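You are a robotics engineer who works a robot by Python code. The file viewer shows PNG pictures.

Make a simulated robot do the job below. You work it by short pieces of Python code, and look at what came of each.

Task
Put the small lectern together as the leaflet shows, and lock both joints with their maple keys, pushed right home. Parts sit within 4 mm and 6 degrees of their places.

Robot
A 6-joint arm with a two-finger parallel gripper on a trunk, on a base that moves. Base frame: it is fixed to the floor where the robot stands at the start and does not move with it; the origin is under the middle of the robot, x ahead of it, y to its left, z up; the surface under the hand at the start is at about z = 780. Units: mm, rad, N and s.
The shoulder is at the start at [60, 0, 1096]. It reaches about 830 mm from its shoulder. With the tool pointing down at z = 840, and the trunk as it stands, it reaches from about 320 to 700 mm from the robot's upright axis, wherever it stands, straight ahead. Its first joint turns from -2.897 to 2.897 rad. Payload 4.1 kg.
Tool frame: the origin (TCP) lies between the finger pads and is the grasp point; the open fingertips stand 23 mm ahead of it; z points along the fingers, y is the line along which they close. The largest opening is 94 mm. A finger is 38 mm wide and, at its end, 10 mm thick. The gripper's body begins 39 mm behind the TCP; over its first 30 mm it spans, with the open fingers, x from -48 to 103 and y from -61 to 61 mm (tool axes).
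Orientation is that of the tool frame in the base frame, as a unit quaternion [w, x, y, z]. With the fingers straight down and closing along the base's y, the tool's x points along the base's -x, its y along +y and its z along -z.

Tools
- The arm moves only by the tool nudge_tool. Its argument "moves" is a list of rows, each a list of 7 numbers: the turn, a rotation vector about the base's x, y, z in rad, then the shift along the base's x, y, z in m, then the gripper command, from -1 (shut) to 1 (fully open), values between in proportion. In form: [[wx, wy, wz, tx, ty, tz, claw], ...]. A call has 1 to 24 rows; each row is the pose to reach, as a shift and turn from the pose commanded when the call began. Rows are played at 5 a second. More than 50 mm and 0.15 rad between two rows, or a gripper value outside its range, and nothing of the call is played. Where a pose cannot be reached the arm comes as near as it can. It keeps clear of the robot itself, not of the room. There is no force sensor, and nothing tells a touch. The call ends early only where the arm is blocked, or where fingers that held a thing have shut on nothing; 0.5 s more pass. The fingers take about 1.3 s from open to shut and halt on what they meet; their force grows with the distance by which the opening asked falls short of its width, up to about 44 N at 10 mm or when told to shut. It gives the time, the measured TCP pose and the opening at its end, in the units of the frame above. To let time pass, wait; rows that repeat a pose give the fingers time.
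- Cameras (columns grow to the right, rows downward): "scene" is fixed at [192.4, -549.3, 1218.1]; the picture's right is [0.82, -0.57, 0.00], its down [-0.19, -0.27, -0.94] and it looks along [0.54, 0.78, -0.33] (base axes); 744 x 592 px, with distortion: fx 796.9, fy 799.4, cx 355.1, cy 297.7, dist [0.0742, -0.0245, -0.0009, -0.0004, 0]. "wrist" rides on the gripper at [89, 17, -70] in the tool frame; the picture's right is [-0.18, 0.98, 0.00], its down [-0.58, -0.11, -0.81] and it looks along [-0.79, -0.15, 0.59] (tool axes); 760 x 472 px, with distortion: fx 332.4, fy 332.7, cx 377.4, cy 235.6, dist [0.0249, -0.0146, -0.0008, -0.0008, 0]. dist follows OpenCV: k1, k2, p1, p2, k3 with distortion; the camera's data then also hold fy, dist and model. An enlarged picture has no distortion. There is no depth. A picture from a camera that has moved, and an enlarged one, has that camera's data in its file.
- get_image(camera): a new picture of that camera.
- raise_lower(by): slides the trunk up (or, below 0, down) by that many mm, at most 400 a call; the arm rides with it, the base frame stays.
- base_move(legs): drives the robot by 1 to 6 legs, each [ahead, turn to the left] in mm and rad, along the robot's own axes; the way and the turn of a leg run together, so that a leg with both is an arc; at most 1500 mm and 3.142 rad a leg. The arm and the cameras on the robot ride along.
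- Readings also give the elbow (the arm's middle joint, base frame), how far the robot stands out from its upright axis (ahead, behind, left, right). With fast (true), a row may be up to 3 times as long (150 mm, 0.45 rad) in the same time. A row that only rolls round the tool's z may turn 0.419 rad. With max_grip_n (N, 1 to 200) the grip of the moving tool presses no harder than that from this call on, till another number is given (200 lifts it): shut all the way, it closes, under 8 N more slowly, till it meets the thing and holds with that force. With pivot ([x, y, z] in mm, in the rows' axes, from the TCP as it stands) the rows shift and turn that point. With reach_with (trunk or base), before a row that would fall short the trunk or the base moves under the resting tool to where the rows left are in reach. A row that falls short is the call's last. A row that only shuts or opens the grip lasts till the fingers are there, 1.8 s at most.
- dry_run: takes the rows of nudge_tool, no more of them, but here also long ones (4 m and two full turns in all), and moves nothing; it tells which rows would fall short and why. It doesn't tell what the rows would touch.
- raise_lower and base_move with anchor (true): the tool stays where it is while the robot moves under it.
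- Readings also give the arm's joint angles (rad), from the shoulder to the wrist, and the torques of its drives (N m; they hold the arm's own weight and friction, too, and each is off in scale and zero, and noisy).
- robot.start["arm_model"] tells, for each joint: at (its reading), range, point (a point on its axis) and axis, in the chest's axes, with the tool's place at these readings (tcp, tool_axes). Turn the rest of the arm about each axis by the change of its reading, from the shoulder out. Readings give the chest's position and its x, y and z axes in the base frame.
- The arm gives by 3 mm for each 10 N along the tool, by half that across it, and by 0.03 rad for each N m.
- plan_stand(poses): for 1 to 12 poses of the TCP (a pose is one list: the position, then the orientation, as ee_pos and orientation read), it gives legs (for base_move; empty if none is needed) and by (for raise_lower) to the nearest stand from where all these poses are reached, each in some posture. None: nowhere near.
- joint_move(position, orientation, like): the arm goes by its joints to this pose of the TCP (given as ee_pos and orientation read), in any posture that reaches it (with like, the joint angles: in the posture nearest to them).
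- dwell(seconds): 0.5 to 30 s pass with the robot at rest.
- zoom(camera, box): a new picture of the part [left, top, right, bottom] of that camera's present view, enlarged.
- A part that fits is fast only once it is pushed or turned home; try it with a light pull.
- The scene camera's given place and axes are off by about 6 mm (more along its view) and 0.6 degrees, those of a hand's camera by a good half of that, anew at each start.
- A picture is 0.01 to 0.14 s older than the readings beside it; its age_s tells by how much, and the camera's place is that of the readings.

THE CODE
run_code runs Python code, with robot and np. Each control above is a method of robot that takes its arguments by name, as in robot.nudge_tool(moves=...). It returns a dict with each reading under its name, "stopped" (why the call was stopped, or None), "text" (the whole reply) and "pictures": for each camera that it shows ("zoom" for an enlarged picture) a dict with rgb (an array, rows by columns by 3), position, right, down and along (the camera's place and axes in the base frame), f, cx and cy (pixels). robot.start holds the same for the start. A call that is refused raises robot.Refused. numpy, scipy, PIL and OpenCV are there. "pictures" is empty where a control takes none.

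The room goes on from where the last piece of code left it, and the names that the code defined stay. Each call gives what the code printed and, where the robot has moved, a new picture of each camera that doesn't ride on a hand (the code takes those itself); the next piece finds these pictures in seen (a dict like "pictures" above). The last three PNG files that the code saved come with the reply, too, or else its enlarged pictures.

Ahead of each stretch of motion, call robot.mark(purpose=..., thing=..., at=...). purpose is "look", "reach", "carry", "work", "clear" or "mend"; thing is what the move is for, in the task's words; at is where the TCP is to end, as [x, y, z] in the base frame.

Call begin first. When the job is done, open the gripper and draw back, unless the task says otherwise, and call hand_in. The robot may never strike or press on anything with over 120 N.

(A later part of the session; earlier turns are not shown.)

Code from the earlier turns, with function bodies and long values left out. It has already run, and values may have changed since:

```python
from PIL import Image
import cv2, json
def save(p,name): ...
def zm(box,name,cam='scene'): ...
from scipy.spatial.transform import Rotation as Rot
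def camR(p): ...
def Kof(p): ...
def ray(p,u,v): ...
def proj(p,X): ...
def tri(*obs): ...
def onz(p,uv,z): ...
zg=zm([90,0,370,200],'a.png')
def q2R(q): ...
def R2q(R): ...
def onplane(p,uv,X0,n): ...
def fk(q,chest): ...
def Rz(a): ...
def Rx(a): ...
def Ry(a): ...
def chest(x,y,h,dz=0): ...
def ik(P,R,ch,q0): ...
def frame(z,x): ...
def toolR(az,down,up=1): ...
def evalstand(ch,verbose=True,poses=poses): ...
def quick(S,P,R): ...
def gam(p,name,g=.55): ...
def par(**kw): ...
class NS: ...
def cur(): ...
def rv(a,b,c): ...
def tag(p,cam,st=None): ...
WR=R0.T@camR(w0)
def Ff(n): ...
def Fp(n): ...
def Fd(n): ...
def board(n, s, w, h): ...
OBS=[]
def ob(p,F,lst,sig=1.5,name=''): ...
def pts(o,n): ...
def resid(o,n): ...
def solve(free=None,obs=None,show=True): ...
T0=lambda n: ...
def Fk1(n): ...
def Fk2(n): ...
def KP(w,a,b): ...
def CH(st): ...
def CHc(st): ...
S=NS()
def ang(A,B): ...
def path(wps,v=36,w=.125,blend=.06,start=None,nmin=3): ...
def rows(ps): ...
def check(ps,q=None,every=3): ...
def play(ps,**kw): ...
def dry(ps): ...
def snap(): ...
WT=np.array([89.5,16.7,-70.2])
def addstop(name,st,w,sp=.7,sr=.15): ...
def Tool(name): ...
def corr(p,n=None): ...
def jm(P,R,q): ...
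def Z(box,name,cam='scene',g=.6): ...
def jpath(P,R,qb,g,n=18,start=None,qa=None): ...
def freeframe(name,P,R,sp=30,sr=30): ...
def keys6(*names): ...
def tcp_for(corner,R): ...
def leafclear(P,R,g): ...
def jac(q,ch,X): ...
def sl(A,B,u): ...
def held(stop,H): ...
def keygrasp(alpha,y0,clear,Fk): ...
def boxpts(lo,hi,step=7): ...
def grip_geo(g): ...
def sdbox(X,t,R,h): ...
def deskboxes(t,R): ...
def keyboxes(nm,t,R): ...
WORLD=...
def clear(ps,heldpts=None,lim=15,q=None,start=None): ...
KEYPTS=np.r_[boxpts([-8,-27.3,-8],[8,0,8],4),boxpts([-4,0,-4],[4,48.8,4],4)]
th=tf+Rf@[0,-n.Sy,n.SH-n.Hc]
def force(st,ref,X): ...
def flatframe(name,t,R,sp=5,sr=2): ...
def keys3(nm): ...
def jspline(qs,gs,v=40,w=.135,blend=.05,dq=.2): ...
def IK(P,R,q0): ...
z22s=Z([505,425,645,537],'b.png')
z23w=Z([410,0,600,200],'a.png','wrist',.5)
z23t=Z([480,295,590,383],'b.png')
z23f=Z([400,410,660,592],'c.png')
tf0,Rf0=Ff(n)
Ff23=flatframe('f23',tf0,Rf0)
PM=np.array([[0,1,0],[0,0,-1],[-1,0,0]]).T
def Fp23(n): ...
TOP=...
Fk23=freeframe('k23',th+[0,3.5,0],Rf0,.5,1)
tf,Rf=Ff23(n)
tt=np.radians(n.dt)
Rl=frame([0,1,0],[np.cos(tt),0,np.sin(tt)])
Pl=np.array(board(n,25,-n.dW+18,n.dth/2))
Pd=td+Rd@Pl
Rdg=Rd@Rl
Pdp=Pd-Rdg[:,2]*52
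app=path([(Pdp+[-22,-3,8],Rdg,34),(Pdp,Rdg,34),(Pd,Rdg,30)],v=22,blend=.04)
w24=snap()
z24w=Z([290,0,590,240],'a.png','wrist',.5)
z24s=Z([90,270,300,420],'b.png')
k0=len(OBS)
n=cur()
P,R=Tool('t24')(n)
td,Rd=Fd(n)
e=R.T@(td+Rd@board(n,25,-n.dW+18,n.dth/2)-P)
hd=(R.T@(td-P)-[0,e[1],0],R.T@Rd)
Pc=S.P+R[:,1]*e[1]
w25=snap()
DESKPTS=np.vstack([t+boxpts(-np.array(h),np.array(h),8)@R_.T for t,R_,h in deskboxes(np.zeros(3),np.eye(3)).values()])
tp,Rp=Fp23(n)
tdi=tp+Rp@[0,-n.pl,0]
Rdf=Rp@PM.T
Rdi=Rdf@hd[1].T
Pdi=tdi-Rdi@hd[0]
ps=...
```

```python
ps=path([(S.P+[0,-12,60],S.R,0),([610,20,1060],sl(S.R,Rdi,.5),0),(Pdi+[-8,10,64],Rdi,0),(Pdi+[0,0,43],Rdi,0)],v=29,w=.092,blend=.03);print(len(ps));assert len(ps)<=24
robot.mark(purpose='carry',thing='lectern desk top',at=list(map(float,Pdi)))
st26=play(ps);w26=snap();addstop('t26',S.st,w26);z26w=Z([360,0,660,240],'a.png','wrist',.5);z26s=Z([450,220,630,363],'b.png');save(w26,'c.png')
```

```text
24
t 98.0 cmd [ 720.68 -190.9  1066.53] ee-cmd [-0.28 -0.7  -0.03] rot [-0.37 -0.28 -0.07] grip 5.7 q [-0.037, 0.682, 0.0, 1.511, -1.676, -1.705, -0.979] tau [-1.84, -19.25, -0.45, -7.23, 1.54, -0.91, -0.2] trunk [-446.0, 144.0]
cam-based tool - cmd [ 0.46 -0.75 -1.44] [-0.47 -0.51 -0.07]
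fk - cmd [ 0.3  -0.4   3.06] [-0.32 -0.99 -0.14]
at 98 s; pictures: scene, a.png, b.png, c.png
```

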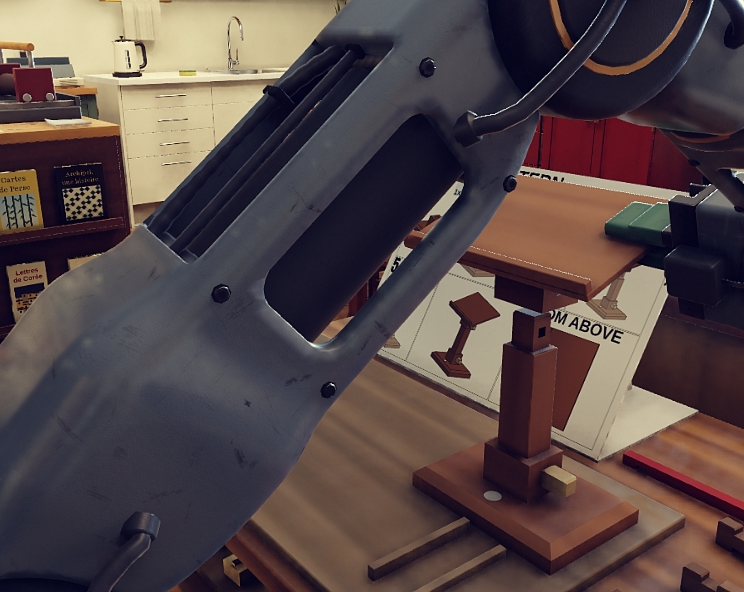

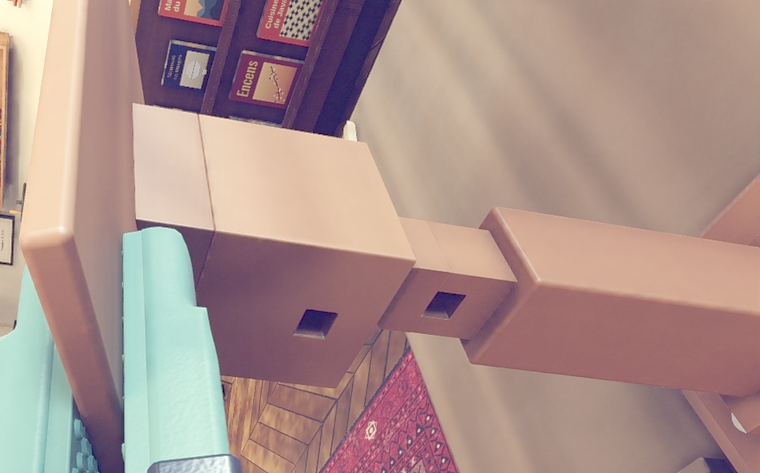

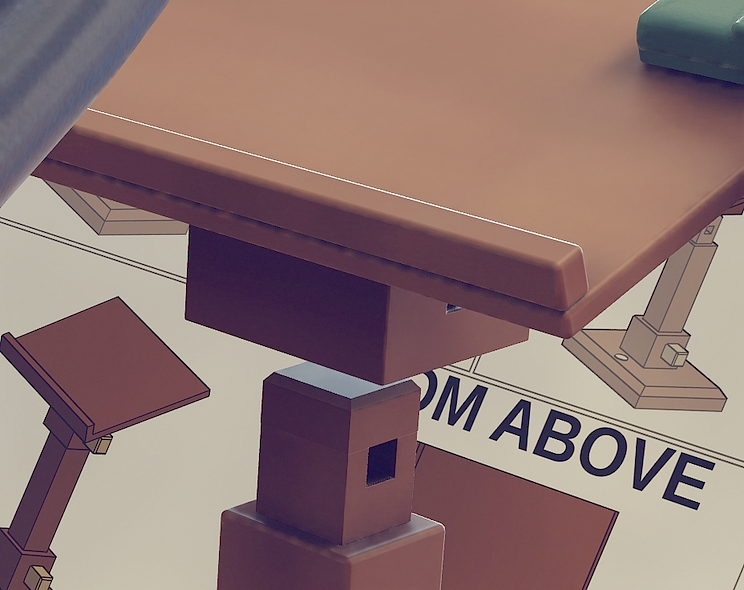

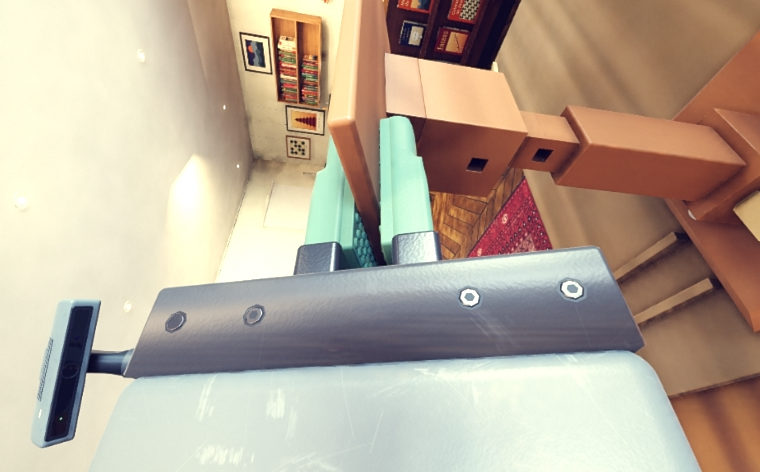

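```python
Hd=freeframe('hd',hd[0],hd[1],.5,.4);F26=held('t26',Hd);k0=len(OBS)
ob(z26w,F26,[('(Sx,Sy,0)',(366,143)),('(Sx,-Sy,0)',(416,261)),('(-Sx,-Sy,0)',(335,388)),('(Sx,Sy,dseam)',(198,113)),('(Sx,-Sy,dseam)',(215,231)),('(Hx,-Sy,dHc-Hz)',(338,313)),('(-Hx,-Sy,dHc-Hz)',(323,339)),('(Hx,-Sy,dHc+Hz)',(306,308)),('(-Hx,-Sy,dHc+Hz)',(293,335)),('B(dhi,-dW,0)',(73,236)),('B(dhi,-dW,dth)',(20,242)),('B(Sx/np.cos(np.radians(dt)),Sy,0)',(132,103)),('B(Sx/np.cos(np.radians(dt)),-Sy,0)',(136,219))],1.2,'d26w')
ob(z26w,Fp23,[('(-tx,-pl-ph-phl,-phw)',(438,291)),('(-tx,-pl-ph+phl,-phw)',(467,295)),('(-tx,-pl-ph+phl,phw)',(449,320)),('(-tx,-pl-ph-phl,phw)',(421,316)),('(-tx,-pl,-tz)',(517,282)),('(tx,-pl,-tz)',(488,230)),('(-tx,-pl,tz)',(471,340))],1.2,'p26w')
ob(z26s,F26,[('(-Sx,-Sy,0)',(383,385)),('(-Sx,Sy,0)',(185,319)),('(Sx,-Sy,0)',(528,340)),('(-Hx,-Sy,dHc-Hz)',(446,313))],1.2,'d26s')
ob(z26s,Fp23,[(TOP[0],(352,399)),(TOP[3],(351,411)),(TOP[4],(263,380)),(TOP[5],(421,388)),(TOP[6],(368,447)),(TOP[7],(398,438)),(TOP[8],(395,478)),(TOP[9],(365,487)),(TOP[10],(342,546))],1.2,'p26s')
solve(keys6('t26','hd','p23'),OBS[k0:]+[o for o in OBS[:k0] if o['F'] is Fp23])
n=cur();t,R=F26(n);tp,Rp=Fp23(n);Rdf=Rp@PM.T;tdi=tp+Rp@[0,-n.pl,0]
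print('socket mouth rel shoulder',Rdf.T@(t-tdi),np.degrees(Rot.from_matrix(Rdf.T@R).as_rotvec()))
```

```text
t26_x=0.27(0.4), t26_y=-0.34(0.4), t26_z=0.57(0.3), t26_a=0.00(0.1), t26_b=0.02(0.1), t26_c=0.00(0.1), hd_x=0.37(0.2), hd_y=-0.28(0.1), hd_z=0.15(0.2), hd_a=-0.02(0.1), hd_b=0.09(0.1), hd_c=0.56(0.1), p23_x=0.15(0.2), p23_y=-0.10(0.2), p23_z=0.65(0.1), p23_a=-0.02(0.1), p23_b=0.03(0.1), p23_c=-0.15(0.3)
d26w 0.9/2.1 | p26w 0.6/1.1 | d26s 0.4/0.8 | p26s 0.7/1.4 | p23 1.1/2.4 | p22 2.0/3.1
socket mouth rel shoulder [ 1.08 -1.44 42.5 ] [-0.41  0.22 -0.16]
at 98 s; pictures: none, as the robot has not moved
```

```python
def retarget(F,tt,Rt):
    n=cur();t,R=F(n);P,Rtool=Tool(S.stop)(n);D=Rt@R.T;Pn=tt+D@(P-t);return S.P+(Pn-P),D@S.R
Dh,DR=retarget(F26,tdi,Rdf)
robot.mark(purpose='carry',thing='lectern desk top',at=list(map(float,Dh)))
st27=play([(Dh+[0,0,h],DR,0) for h in(40,37,34,31,28,25,23)]);w27=snap();addstop('t27',S.st,w27);z27w=Z([360,0,660,240],'a.png','wrist',.5);z27s=Z([450,220,630,363],'b.png');print(force(st27,st26,tdi))
```

```text
t 99.8 cmd [ 719.51 -189.97 1046.52] ee-cmd [-1.01  0.27 -1.12] rot [ 0.01 -0.05 -0.1 ] grip 5.7 q [-0.038, 0.717, 0.0, 1.527, -1.672, -1.707, -1.026] tau [-1.76, -18.6, -0.57, -7.17, 1.25, -1.2, -0.21] trunk [-446.0, 144.0]
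cam-based tool - cmd [-0.55 -0.17 -1.91] [-0.18 -0.18 -0.2 ]
fk - cmd [ 0.39 -0.64  2.58] [-0.01 -0.6  -0.29]
[0.83 0.6  0.11]
at 100 s; pictures: scene, a.png, b.png
```

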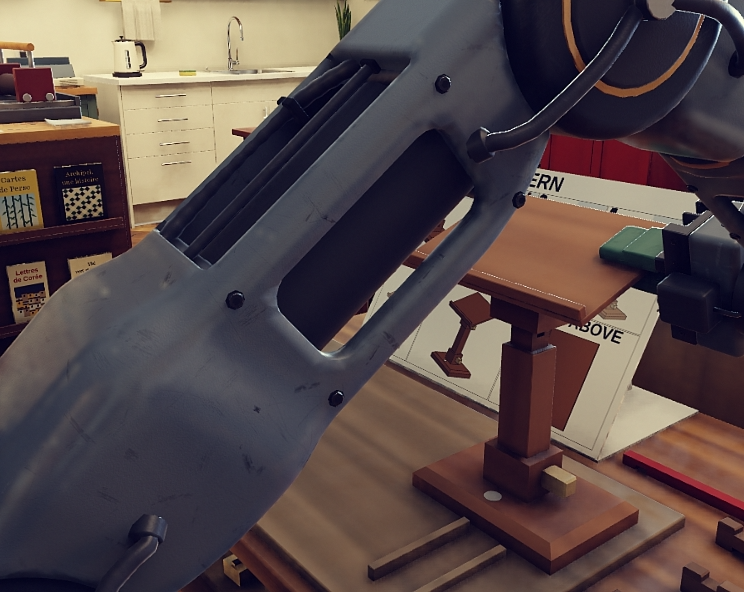

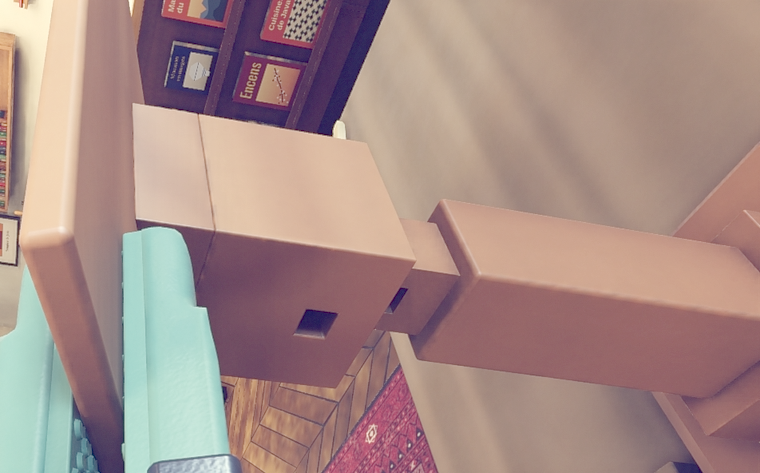

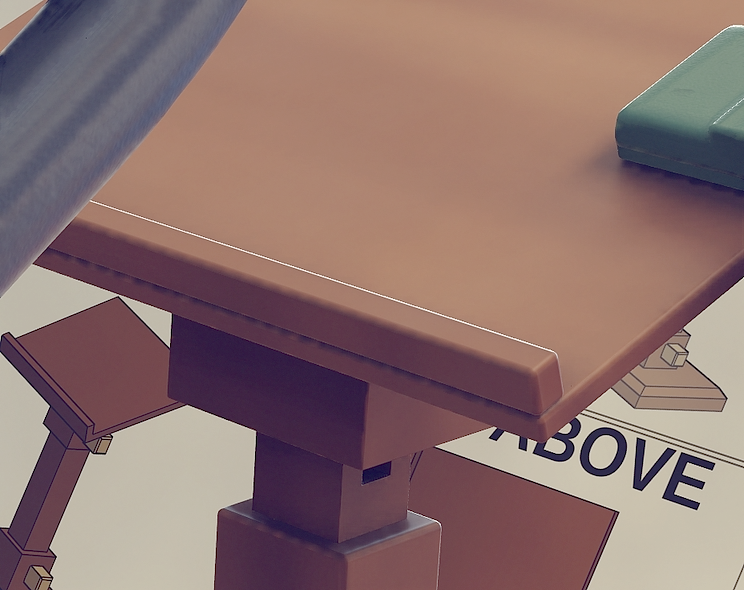

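```python
Dh=Dh+[.3,-.3,0]
st28=play([(Dh+[0,0,h],DR,0) for h in(20,15,10,6,3,.5,-1.5)]);w28=snap();addstop('t28',S.st,w28);z28w=Z([360,0,660,240],'a.png','wrist',.5);z28s=Z([450,240,630,383],'b.png');print(force(st28,st26,tdi))
```

```text
t 101.4 cmd [ 719.81 -190.27 1022.02] ee-cmd [-0.41 -0.23  0.48] rot [ 0.44 -0.06 -0.19] grip 5.7 q [-0.038, 0.763, 0.0, 1.529, -1.676, -1.705, -1.073] tau [-1.96, -16.57, -0.29, -6.13, 0.67, -0.6, -0.16] trunk [-446.0, 144.0]
cam-based tool - cmd [-2.27 -0.58  1.27] [ 0.17 -0.26 -0.26]
fk - cmd [ 0.46 -0.66  3.6 ] [ 0.22 -0.56 -0.26]
[1.07 0.05 3.72]
at 101 s; pictures: scene, a.png, b.png
```

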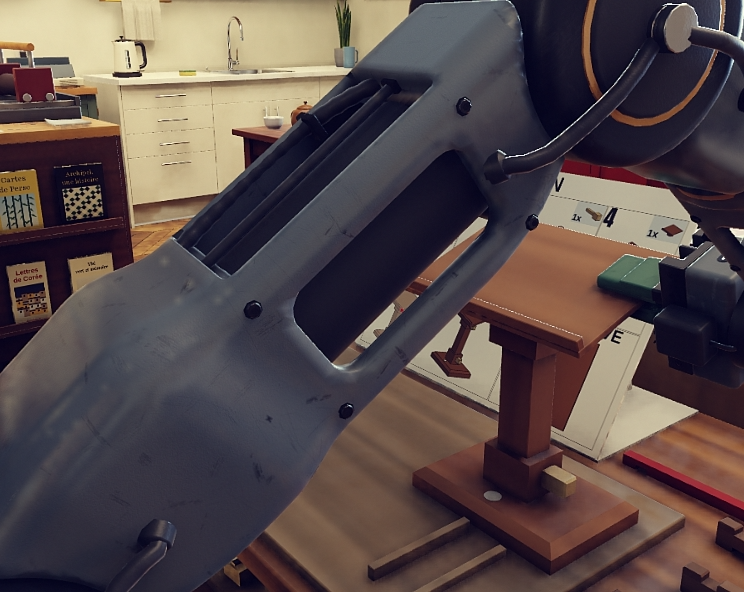

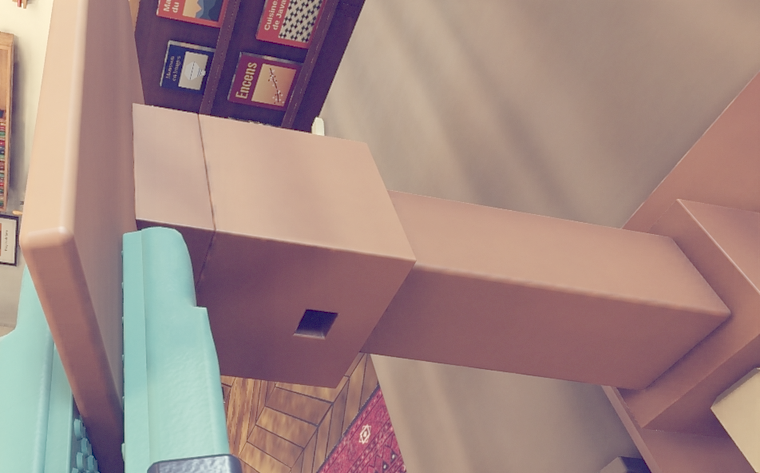

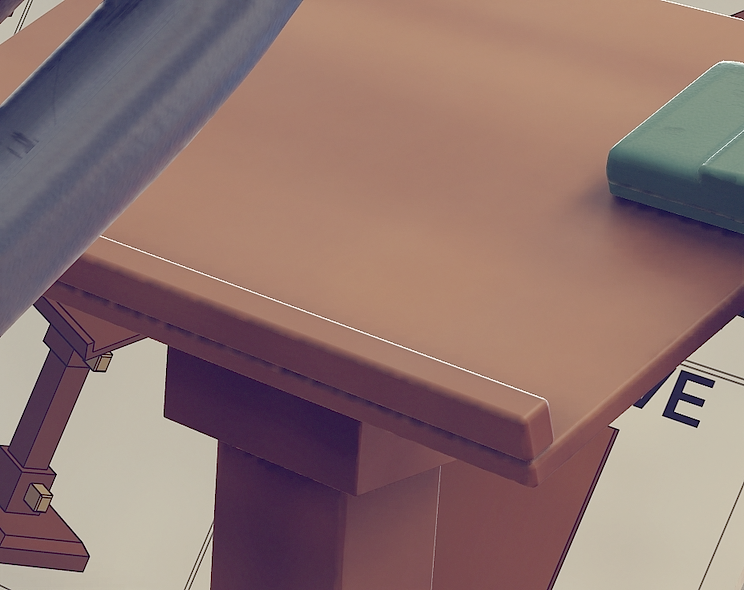

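```python
F28=held('t28',Hd);k0=len(OBS)
ob(z28s,F28,[('(-Sx,-Sy,0)',(356,494)),('(-Sx,Sy,0)',(163,416))],1.2,'d28s')
ob(z28w,Ff23,[('(Sx,Sy,SH)',(677,199)),('(-Sx,-Sy,SH)',(641,430))],1.2,'f28w')
solve(keys6('t28'),OBS[k0:]);n=cur();t,R=F28(n);print('socket mouth rel shoulder',Rdf.T@(t-tdi),np.degrees(Rot.from_matrix(Rdf.T@R).as_rotvec()))
WORLD.update(deskboxes(t,R));tdk,Rdk=t,R;S.hw=0
Pk,Rk,hk=keygrasp(18,-12,1.8,Fk2)
Pa=Dh+[0,0,-.5];Ra=S.R.copy()
ps=path([(Pa-Ra[:,2]*56,Ra,30),(Pa-Ra[:,2]*62+[-40,0,0],Ra,30),([545,-185,1000],sl(Ra,Rk,.35),34),([500,60,940],sl(Ra,Rk,.8),34),(Pk+[0,-25,45],Rk,34),(Pk+[0,0,16],Rk,34)],start=(Pa,Ra,30),v=38,blend=.02)
check(ps,every=2);clear(ps,lim=30,start=(Pa,Ra,30));print(dry(ps[:24]))
th2=tdk+Rdk@[0,-n.Sy,n.dHc];Rkf=Rdf@Ry(180);Rki=Rkf@hk[1].T;Pki=th2-Rki@hk[0]
evalstand(CHc(S.st),poses=[('pick',Pk,Rk),('pre',Pki-Rf@[0,60,0],Rki),('in',Pki,Rki)])
clear([(Pki,Rki,16)],lim=30,start=(Pki-Rf@[0,60,0],Rki,16));clear([(Pk,Rk,34)],lim=30,start=(Pk,Rk,34))
```

```text
t28_x=1.18(0.4), t28_y=-0.36(0.3), t28_z=0.35(0.3), t28_a=-0.07(0.1), t28_b=-0.03(0.1), t28_c=-0.02(0.1)
d28s 0.8/1.2 | f28w 0.7/1.0
socket mouth rel shoulder [-0.18  0.89  0.93] [ 0.67  0.16 -0.16]
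0 [ 720. -200. 1023.] [-0.02  0.77  1.52 -1.69 -1.72 -1.06] 
2 [ 702. -248. 1023.] [ 0.08  0.75  1.56 -1.76 -1.79 -1.1 ] 
4 [ 634. -229. 1015.] [ 0.07  0.58  1.87 -1.83 -1.72 -1.38] 
6 [ 568. -196. 1004.] [ 0.03  0.41  2.15 -1.85 -1.6  -1.69] 
8 [ 536. -138.  988.] [-0.13  0.34  2.3  -1.74 -1.45 -1.91] 
10 [523. -66. 971.] [-0.36  0.33  2.34 -1.54 -1.28 -2.1 ] 
12 [510.   5. 953.] [-0.6   0.37  2.32 -1.32 -1.12 -2.29] 
14 [499.  77. 934.] [-0.81  0.45  2.24 -1.09 -0.98 -2.46] 
16 [496. 148. 911.] [-0.97  0.59  2.07 -0.93 -0.87 -2.56] 
18 [492. 219. 888.] [-1.1   0.73  1.86 -0.81 -0.76 -2.63] 
20 [489. 288. 862.] [-1.2   0.9   1.61 -0.74 -0.63 -2.68] 
22 [489. 315. 836.] [-1.23  1.01  1.47 -0.72 -0.6  -2.68] 
23 rows, max step 37.5 0.107 {('fing', 'dboard'): (-2.9, 5), ('body', 'dboard'): (26.4, 0), ('fing', 'dledge'): (-2.4, 5), ('body', 'dledge'): (26.7, 7), ('fing', 'k2h'): (9.0, 22), ('fing', 'mat'): (17.8, 22), ('fing', 'k2s'): (19.3, 22), ('body', 'mat'): (19.7, 22)}
every row is in reach
pick       [-1.23  1.05  1.45 -0.7  -0.62 -2.7 ] [-1.23  1.05  1.45  2.44  0.62  0.44]
pre        [ 0.01  1.    1.55 -1.57 -1.95  0.63] [ 0.01  1.    1.55  1.57  1.95 -2.51]
in         [-0.11  0.98  1.6  -1.48 -1.89  0.6 ] [-0.11  0.98  1.6   1.66  1.89 -2.54]
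1 rows, max step 60.0 0 {('fing', 'dboard'): (28.9, 0), ('cam', 'mat'): (17.4, 0), ('cam', 'table'): (29.7, 0), ('cam', 'base'): (0.8, 0), ('cam', 'others'): (16.4, 0), ('stalk', 'others'): (26.8, 0), ('wrist', 'others'): (29.4, 0), ('fing', 'post'): (8.8, 0), ('fing', 'ten'): (17.5, 0), ('fing', 'dsock'): (4.5, 0), ('body', 'dboard'): (28.3, 0), ('cam', 'k1h'): (22.9, 0), ('stalk', 'base'): (22.5, 0)}
1 rows, max step 0 0 {('fing', 'mat'): (1.8, 0), ('fing', 'table'): (14.1, 0), ('fing', 'k2h'): (9.0, 0), ('fing', 'k2s'): (15.3, 0), ('body', 'mat'): (3.7, 0), ('body', 'table'): (16.0, 0), ('flange', 'mat'): (28.1, 0)}
at 101 s; pictures: scene
```

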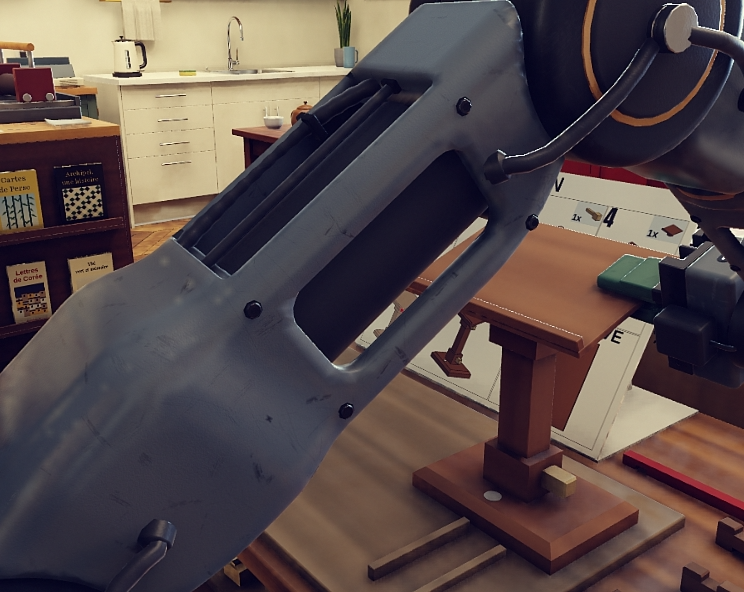

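```python
ps=path([(Pa-Ra[:,2]*58,Ra,30),(Pa-Ra[:,2]*68+[-40,0,0],Ra,30),([570,-245,1005],sl(Ra,Rk,.3),34),([520,-130,985],sl(Ra,Rk,.5),34),([500,60,940],sl(Ra,Rk,.8),34),(Pk+[0,-25,45],Rk,34),(Pk+[0,0,16],Rk,34)],start=(Pa,Ra,30),v=39.5,blend=.018)
check(ps,every=4);clear(ps,lim=30,start=(Pa,Ra,30));d_=dry(ps[:24]);print(d_);assert len(ps)<=24 and d_.startswith('every')
robot.mark(purpose='clear',thing='lectern desk top',at=list(map(float,Pa)))
st29=play([(Pa,Ra,30)]);w29=snap();addstop('t29',S.st,w29);z29w=Z([360,0,660,240],'a.png','wrist',.5);z29s=Z([450,240,630,383],'b.png');z29h=Z([450,140,510,190],'c.png','wrist',.5)
```

```text
0 [ 720. -200. 1023.] [-0.02  0.77  1.52 -1.69 -1.72 -1.06] 
4 [ 628. -252. 1014.] [ 0.12  0.58  1.87 -1.88 -1.75 -1.42] 
8 [ 533. -159.  990.] [-0.07  0.32  2.31 -1.8  -1.47 -1.93] 
12 [507. -10. 957.] [-0.56  0.35  2.35 -1.35 -1.14 -2.28] 
16 [496. 140. 914.] [-0.96  0.57  2.1  -0.94 -0.88 -2.55] 
20 [489. 287. 863.] [-1.2   0.9   1.61 -0.74 -0.63 -2.68] 
22 [489. 315. 836.] [-1.23  1.01  1.47 -0.72 -0.6  -2.68] 
23 rows, max step 39.1 0.123 {('fing', 'dboard'): (11.5, 0), ('body', 'dboard'): (26.6, 0), ('fing', 'dledge'): (15.9, 5), ('fing', 'k2h'): (9.0, 22), ('fing', 'mat'): (17.8, 22), ('fing', 'k2s'): (19.3, 22), ('body', 'mat'): (19.7, 22)}
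every row is in reach
t 102.4 cmd [ 719.81 -190.27 1023.02] ee-cmd [-0.31 -0.33 -0.72] rot [-0.06  0.36 -0.19] grip 29.9 q [-0.038, 0.761, 0.0, 1.529, -1.679, -1.702, -1.066] tau [-1.46, -18.16, -0.25, -6.92, 0.83, -0.68, -0.23] trunk [-446.0, 144.0]
cam-based tool - cmd [-2.17 -0.61 -0.  ] [-0.2   0.09 -0.24]
fk - cmd [ 0.54 -0.29  2.64] [-0.06 -0.25 -0.25]
at 102 s; pictures: scene, a.png, b.png, c.png
```

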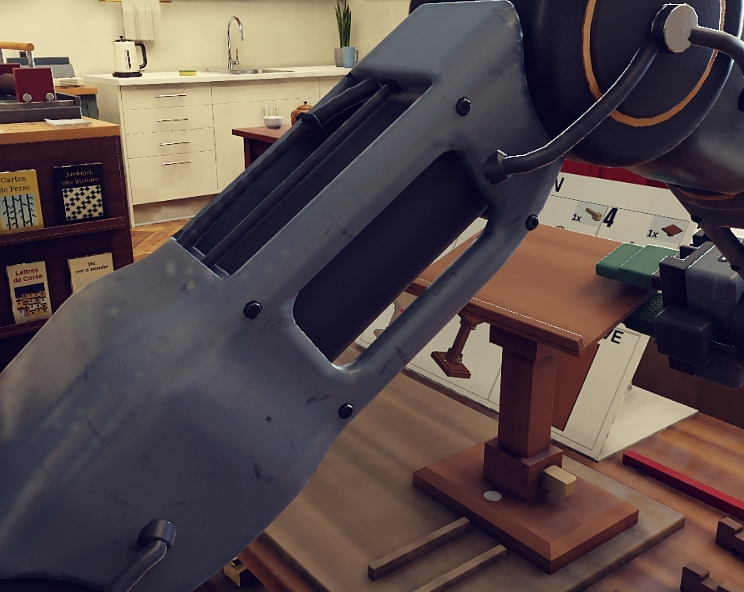

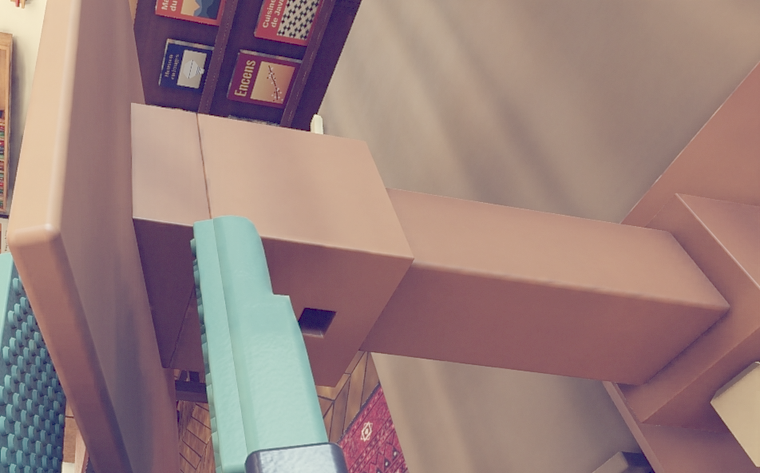

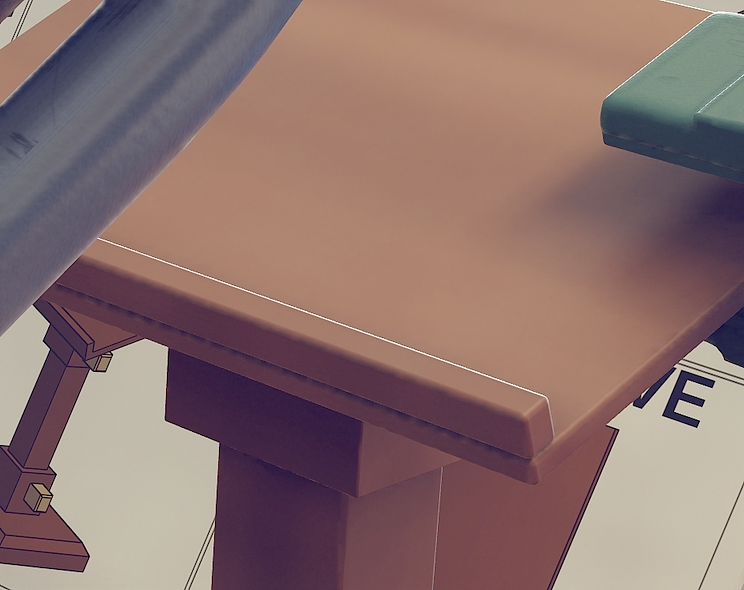

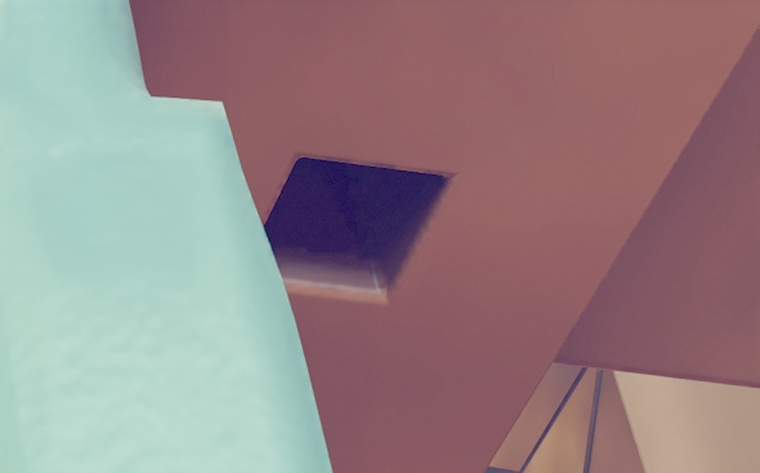

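```python
robot.mark(purpose='reach',thing='second maple key',at=list(map(float,Pk)))
st30=play(ps);w30=snap();addstop('t30',S.st,w30);z30k=Z([320,62,435,245],'a.png','wrist',.9);z30s=Z([390,200,680,431],'b.png')
```

```text
t 107.4 cmd [488.78 314.52 835.96] ee-cmd [ 1.12 -1.12  0.54] rot [-0.13  0.19 -0.12] grip 33.8 q [-1.22, 1.014, 0.0, 1.47, -0.723, -0.6, -2.683] tau [-1.55, -19.96, 0.09, -7.08, 0.23, -1.04, -0.22] trunk [-446.0, 144.0]
cam-based tool - cmd [ 0.13 -0.46  0.06] [-0.19 -0.12 -0.17]
fk - cmd [ 3.14 -0.68 -0.2 ] [-0.18 -0.41 -0.03]
at 107 s; pictures: scene, a.png, b.png
```

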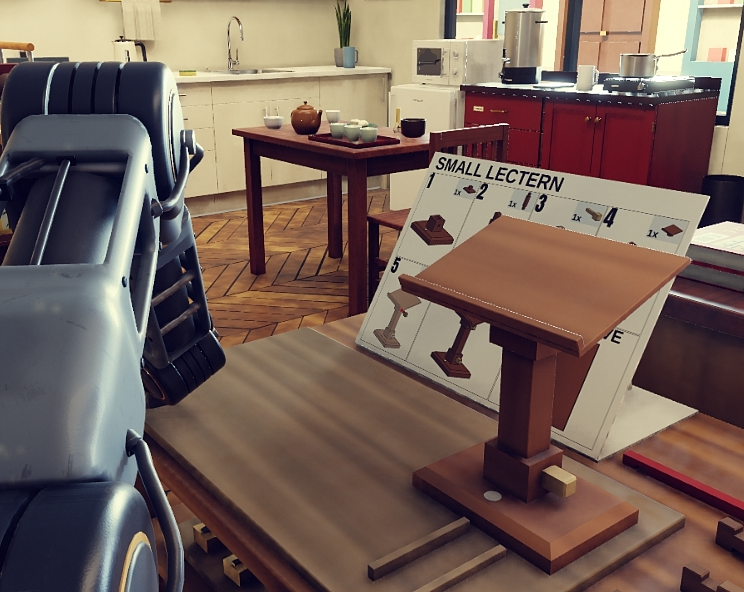

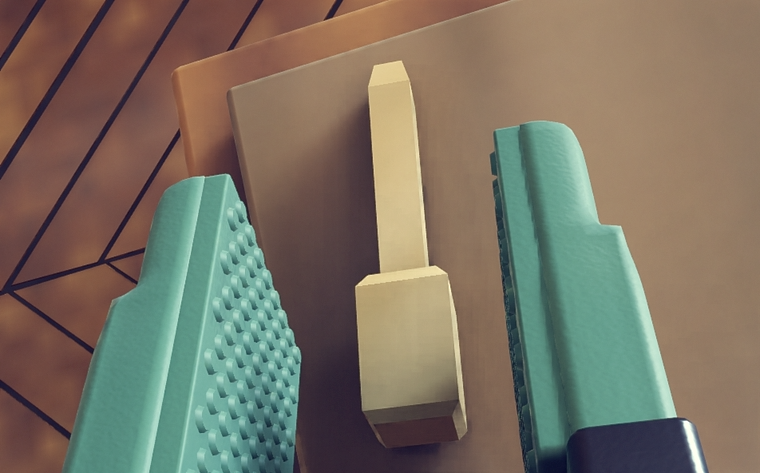

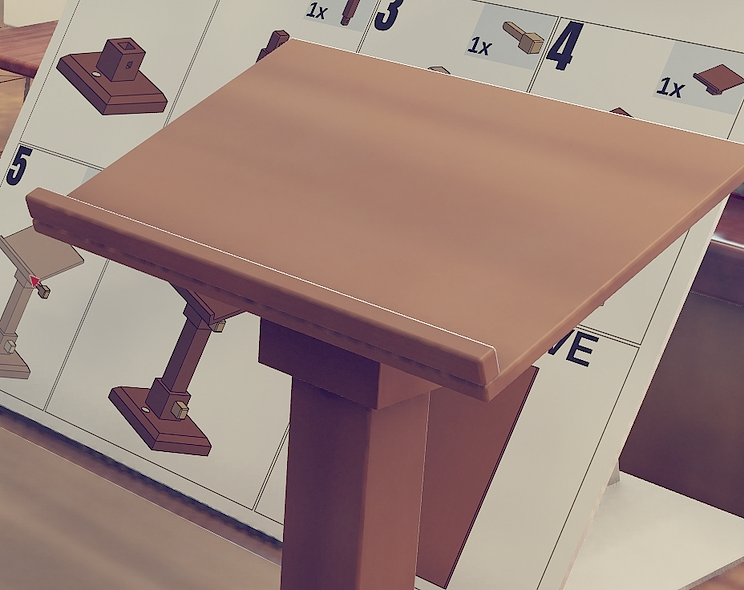

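```python
k0=len(OBS)
ob(z30k,Fk2,[(KP('tip',-1,1),(374.5,65)),(KP('tip',1,1),(402,60)),(KP('s',-1,1),(368.5,86)),(KP('s',1,1),(409.5,80)),(KP('front',-1,1),(367,275)),(KP('front',1,1),(435,265)),(KP('f',-1,1),(355,286)),(KP('f',1,1),(447,273)),(KP('r',-1,1),(362,411)),(KP('r',1,1),(459,400)),(KP('rear',-1,1),(372,425)),(KP('rear',1,1),(451,416)),(KP('rear',-1,-1),(386,448)),(KP('rear',1,-1),(459,440)),(KP('r',1,-1),(468,431))],1.2,'k30')
Fd29=freeframe('d29',tdi,Rdf,.5,.5)
ob(z29s,Fd29,[('(-Sx,-Sy,0)',(357,498)),('(-Sx,Sy,0)',(165,420))],1.2,'d29s')
ob(z29w,Fd29,[('(Sx,Sy,0)',(366,141)),('(Sx,-Sy,0)',(415,259)),('(-Sx,-Sy,0)',(335,387)),('(Sx,Sy,dseam)',(197,112)),('B(dhi,-dW,0)',(58,234)),('B(dhi,-dW,dth)',(6,240)),('B(Sx/np.cos(np.radians(dt)),Sy,0)',(131,102)),('B(Sx/np.cos(np.radians(dt)),-Sy,0)',(133,218))],1.2,'d29w')
ob(z29h,Fd29,[('(Hx,-Sy,dHc-Hz)',(457,172)),('(-Hx,-Sy,dHc-Hz)',(387,304)),('(Hx,-Sy,dHc+Hz)',(296,151))],4,'d29h')
ob(z29w,Ff23,[('(Sx,Sy,SH)',(675,194)),('(-Sx,-Sy,SH)',(640,425))],1.2,'f29w')
solve(keys6('t30','t29','d29')+['k2x','k2y','k2a'],OBS[k0:]+[o for o in OBS[:k0] if o['F'] is Fk2])
n=cur();P,R=Tool('t30')(n);print(P-S.P,np.degrees(Rot.from_matrix(R@S.R.T).as_rotvec()))
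# camera housing overlay
CAMPTS=(WT+[n.wx,n.wy,n.wz])+boxpts([-13,-13,-25],[13,13,1],3)@WR.T;print(CAMPTS.min(0),CAMPTS.max(0))
ims=[]
for z,stp,bx in((z24s,'t24',(220,270,420,470)),(zg,'t0',(0,0,200,200))):
    Pt,Rt=Tool(stp)(n);im=(255*(z['rgb']/255.)**.5).astype(np.uint8).copy();u=proj(corr(z),Pt+CAMPTS@Rt.T);cv2.polylines(im,[cv2.convexHull(u.astype(np.int32))],True,(255,255,0),1);ims.append(cv2.resize(im[bx[1]:bx[3],bx[0]:bx[2]],None,fx=2,fy=2))
Image.fromarray(np.hstack(ims)).save('a.png')
```

```text
t30_x=-0.87(0.1), t30_y=-0.50(0.2), t30_z=-0.46(0.4), t30_a=-0.01(0.1), t30_b=0.04(0.1), t30_c=0.14(0.1), t29_x=0.98(0.4), t29_y=-0.27(0.4), t29_z=-0.13(0.3), t29_a=0.03(0.1), t29_b=-0.09(0.1), t29_c=-0.03(0.1), d29_x=-0.04(0.2), d29_y=0.46(0.2), d29_z=0.18(0.2), d29_a=-0.02(0.1), d29_b=0.01(0.2), d29_c=-0.26(0.2), k2x=491.62(0.1), k2y=340.76(0.1), k2a=-6.25(0.1)
k30 1.1/3.2 | d29s 0.2/0.4 | d29w 0.9/2.1 | d29h 3.4/5.0 | f29w 0.4/0.9 | k2s 0.6/1.7
[-0.25 -1.29 -0.16] [-0.17  0.11 -0.  ]
[  75.14    1.04 -101.4 ] [115.71  33.36 -64.97]
at 107 s; pictures: a.png
```

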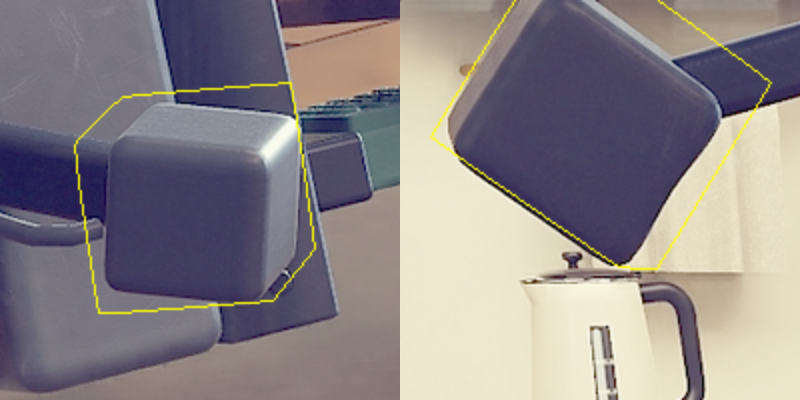

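```python
S.P=S.P+[-.1,-.9,-.1]
Pk,Rk,hk=keygrasp(18,-12,1.8,Fk2)
st31=play(path([(Pk,Rk,34)],v=8)+[(Pk,Rk,0)]);w31=snap();addstop('t31',S.st,w31);z31k=Z([300,20,440,225],'a.png','wrist',.9)
_gg=grip_geo
def grip_geo(g): d=_gg(g);d['cam']=(CAMPTS,0);return d
for k in('k2h','k2s'):WORLD.pop(k)
n=cur();tdk,Rdk=Fd29(n);WORLD.update(deskboxes(tdk,Rdk));WORLD.update(base=(tf+[0,0,7],Rf,[60,85,7]),base2=(tf+[0,0,9],Rf,[56,81,9]),base3=(tf+[0,0,11],Rf,[51,76,11]));S.hw=16
th2=tdk+Rdk@[0,-n.Sy,n.dHc];Rkf=Rdk@Ry(180);Rki=Rkf@hk[1].T;Pki=th2-Rki@hk[0]
def rolled(az,down,roll): return toolR(az,down)@Rz(roll)
ps=path([(Pk+[0,-12,55],rolled(84,22,6),0),([505,110,935],rolled(87,8,100),0),([545,-130,950],rolled(90,-7,160),0),([590,-215,950],rolled(91,-12,174),0),(Pki+Rf@[-30,-64,0],Rki,0),(Pki+Rf@[0,-57,0],Rki,0)],v=44,w=.144,blend=.025)
check(ps,every=2);clear(ps,hk[0]+KEYPTS@hk[1].T,lim=30);print(dry(ps[1::2]+ps[-1:]+[(Pki,Rki,0)]));clear([(Pki,Rki,0)],lim=30,start=ps[-1])
```

```text
t 109.4 cmd [488.76 314.61 819.96] ee-cmd [-0.66  0.89  0.84] rot [-0.06  0.25 -0.01] grip 14.8 q [-1.223, 1.054, 0.0, 1.447, -0.7, -0.613, -2.707] tau [-1.55, -20.85, 0.03, -6.93, 0.21, -0.93, -0.17] trunk [-446.0, 144.0]
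cam-based tool - cmd [-0.08 -0.09  0.4 ] [-0.22  0.07 -0.15]
fk - cmd [2.6  0.95 0.57] [-0.08 -0.44 -0.  ]
0 [489. 312. 830.] [-1.22  1.02  1.48 -0.7  -0.62 -2.68] 
2 [490. 290. 877.] [-1.19  0.88  1.61 -0.77 -0.65 -2.44] 
4 [493. 257. 889.] [-1.14  0.81  1.73 -0.82 -0.76 -2.17] 
6 [495. 223. 900.] [-1.08  0.75  1.84 -0.85 -0.86 -1.91] 
8 [498. 190. 910.] [-1.02  0.7   1.94 -0.88 -0.97 -1.66] 
10 [501. 156. 921.] [-0.95  0.65  2.04 -0.9  -1.06 -1.41] 
12 [504. 122. 931.] [-0.88  0.6   2.13 -0.92 -1.15 -1.16] 
14 [512.  70. 937.] [-0.75  0.57  2.21 -1.03 -1.28 -0.91] 
16 [522.   7. 941.] [-0.56  0.57  2.27 -1.21 -1.43 -0.65] 
18 [533. -57. 945.] [-0.37  0.6   2.28 -1.39 -1.56 -0.4 ] 
20 [ 546. -122.  949.] [-0.17  0.63  2.25 -1.55 -1.68 -0.13] 
22 [ 582. -194.  950.] [ 0.01  0.74  2.08 -1.7  -1.82  0.18] 
24 [ 656. -223.  950.] [ 0.04  0.91  1.75 -1.64 -1.94  0.49] 
26 [ 698. -220.  950.] [ 0.01  1.    1.56 -1.57 -1.95  0.63] 
27 rows, max step 42.0 0.143 {('fing', 'mat'): (6.8, 0), ('fing', 'table'): (19.1, 0), ('body', 'mat'): (8.5, 0), ('body', 'table'): (20.8, 0), ('held', 'mat'): (4.9, 0), ('held', 'table'): (17.1, 0), ('cam', 'rails'): (25.2, 20), ('body', 'dboard'): (24.7, 22), ('body', 'dledge'): (26.0, 22), ('fing', 'dboard'): (15.9, 23), ('fing', 'dledge'): (20.9, 23), ('held', 'dboard'): (14.7, 24), ('held', 'dledge'): (20.4, 24), ('cam', 'others'): (13.1, 25), ('stalk', 'others'): (22.9, 26), ('held', 'dsock'): (8.2, 26), ('held', 'post'): (21.1, 26), ('held', 'ten'): (22.7, 26), ('wrist', 'others'): (29.1, 26)}
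every row is in reach
1 rows, max step 57.0 0.0 {('fing', 'dboard'): (29.2, 0), ('cam', 'mat'): (23.1, 0), ('cam', 'others'): (22.3, 0), ('stalk', 'others'): (27.0, 0), ('wrist', 'others'): (29.1, 0), ('fing', 'post'): (9.0, 0), ('fing', 'ten'): (17.8, 0), ('fing', 'dsock'): (4.4, 0), ('body', 'dboard'): (28.9, 0), ('cam', 'base'): (13.7, 0), ('cam', 'base2'): (15.2, 0), ('cam', 'base3'): (18.6, 0), ('stalk', 'base'): (28.2, 0), ('stalk', 'base2'): (28.0, 0), ('stalk', 'base3'): (29.4, 0), ('fore', 'mat'): (15.9, 0), ('fore', 'table'): (28.2, 0), ('fore', 'rails'): (4.0, 0)}
at 109 s; pictures: scene, a.png
```

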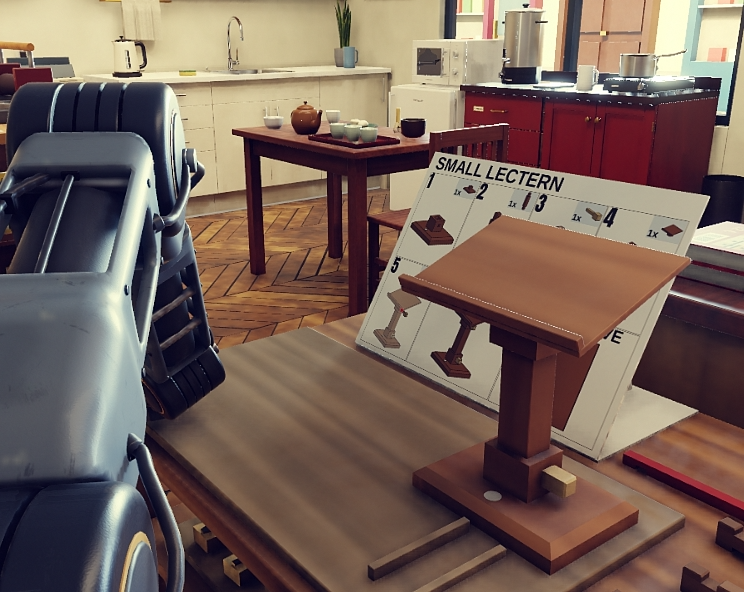

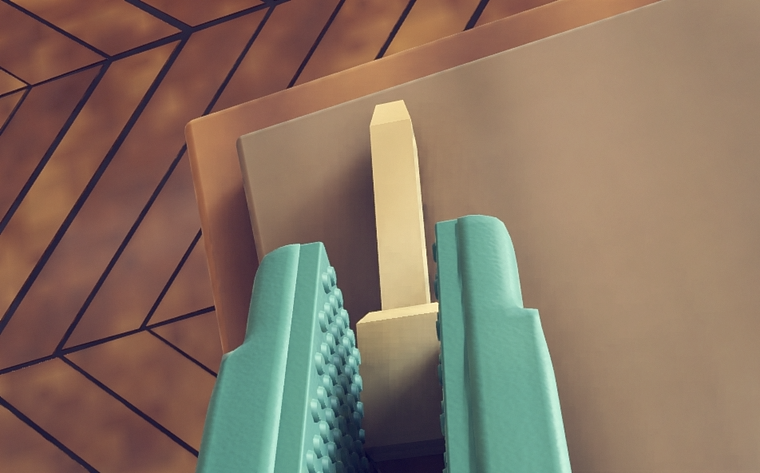

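```python
A=(Pk+[0,-14,55],rolled(84,22,14),0)
up=path([A],v=22)
ps=path([([505,110,935],rolled(87,8,88),0),([540,-130,952],rolled(90,-7,148),0),([585,-220,952],rolled(91,-12,166),0),(Pki+Rf@[-30,-66,0],rolled(92,-17.5,179),0),(Pki+Rf@[0,-57,0],Rki,0)],v=44,w=.144,blend=.025,start=A)
clear(up+ps,hk[0]+KEYPTS@hk[1].T,lim=25);assert len(ps)<=24
robot.mark(purpose='carry',thing='second maple key',at=list(map(float,ps[-1][0])))
st=play(up);assert st['grip_width']>12
st32=play(ps);w32=snap();addstop('t32',S.st,w32);z32k=Z([300,20,440,225],'a.png','wrist',.7);z32s=Z([470,300,720,499],'b.png');save(w32,'c.png')
```

```text
28 rows, max step 41.8 0.14 {('fing', 'mat'): (5.0, 0), ('fing', 'table'): (17.3, 0), ('body', 'mat'): (6.8, 0), ('body', 'table'): (19.1, 0), ('held', 'mat'): (3.2, 0), ('held', 'table'): (15.3, 0), ('fing', 'dboard'): (13.8, 24), ('fing', 'dledge'): (18.5, 24), ('held', 'dboard'): (14.0, 25), ('held', 'dledge'): (19.8, 25), ('cam', 'others'): (13.0, 26), ('stalk', 'others'): (22.9, 27), ('held', 'dsock'): (8.2, 27), ('held', 'post'): (21.1, 27), ('held', 'ten'): (22.7, 27)}
t 110.6 cmd [488.76 300.61 874.96] ee-cmd [-0.06  0.69  1.44] rot [-0.2   0.02  0.29] grip 14.9 q [-1.206, 0.899, 0.0, 1.562, -0.759, -0.609, -2.41] tau [-1.43, -19.08, -0.21, -7.11, 0.23, -0.96, -0.19] trunk [-446.0, 144.0]
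t 115.8 cmd [ 698.09 -219.67  949.65] ee-cmd [ 0.41  1.77 -0.65] rot [-0.07 -0.11 -0.09] grip 14.9 q [0.005, 0.997, 0.0, 1.555, -1.566, -1.946, 0.621] tau [-2.26, -18.67, -0.15, -4.69, 0.67, -0.74, -0.17] trunk [-446.0, 144.0]
cam-based tool - cmd [-0.91  1.85 -0.98] [ 0.05 -0.23  0.2 ]
fk - cmd [0.71 1.98 2.02] [-0.07 -0.79  0.13]
at 116 s; pictures: scene, a.png, b.png, c.png
```

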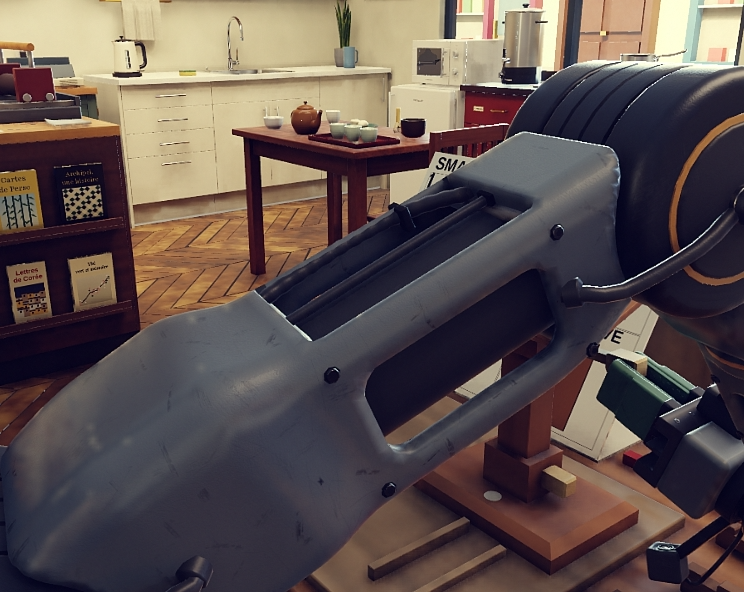

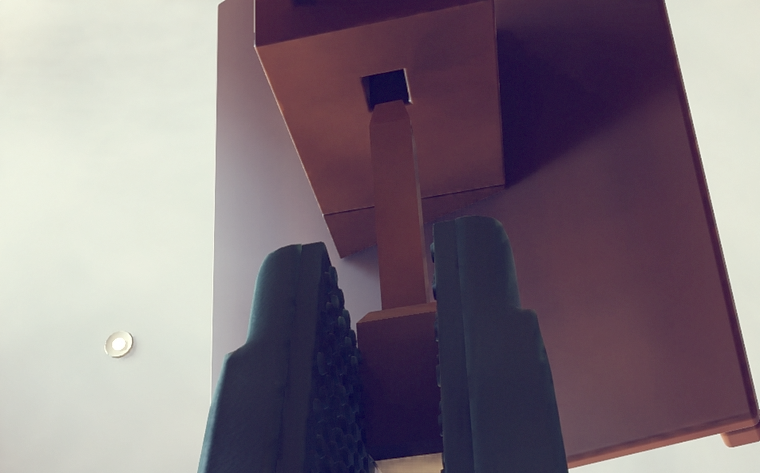

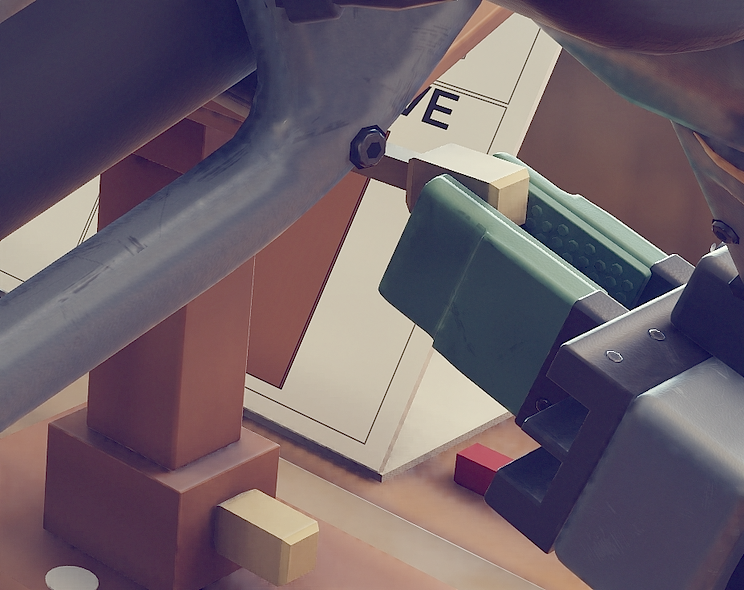

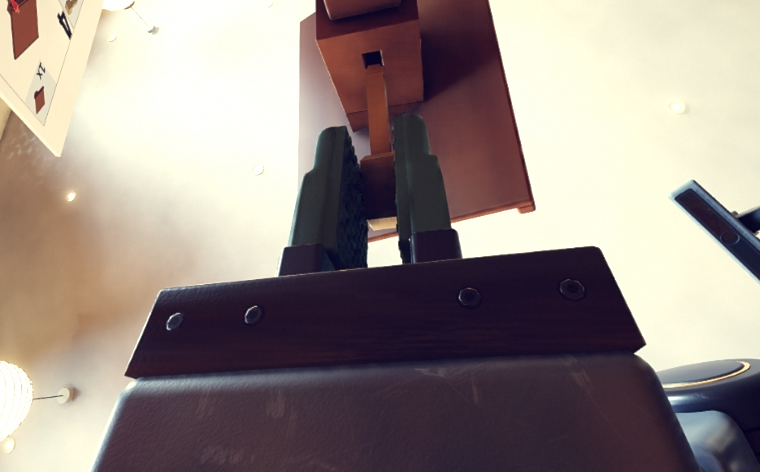

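```python
z32h=Z([590,335,710,431],'a.png');z32w=Z([300,10,440,135],'b.png','wrist',.6)
```

```text
at 116 s; pictures: a.png, b.png
```

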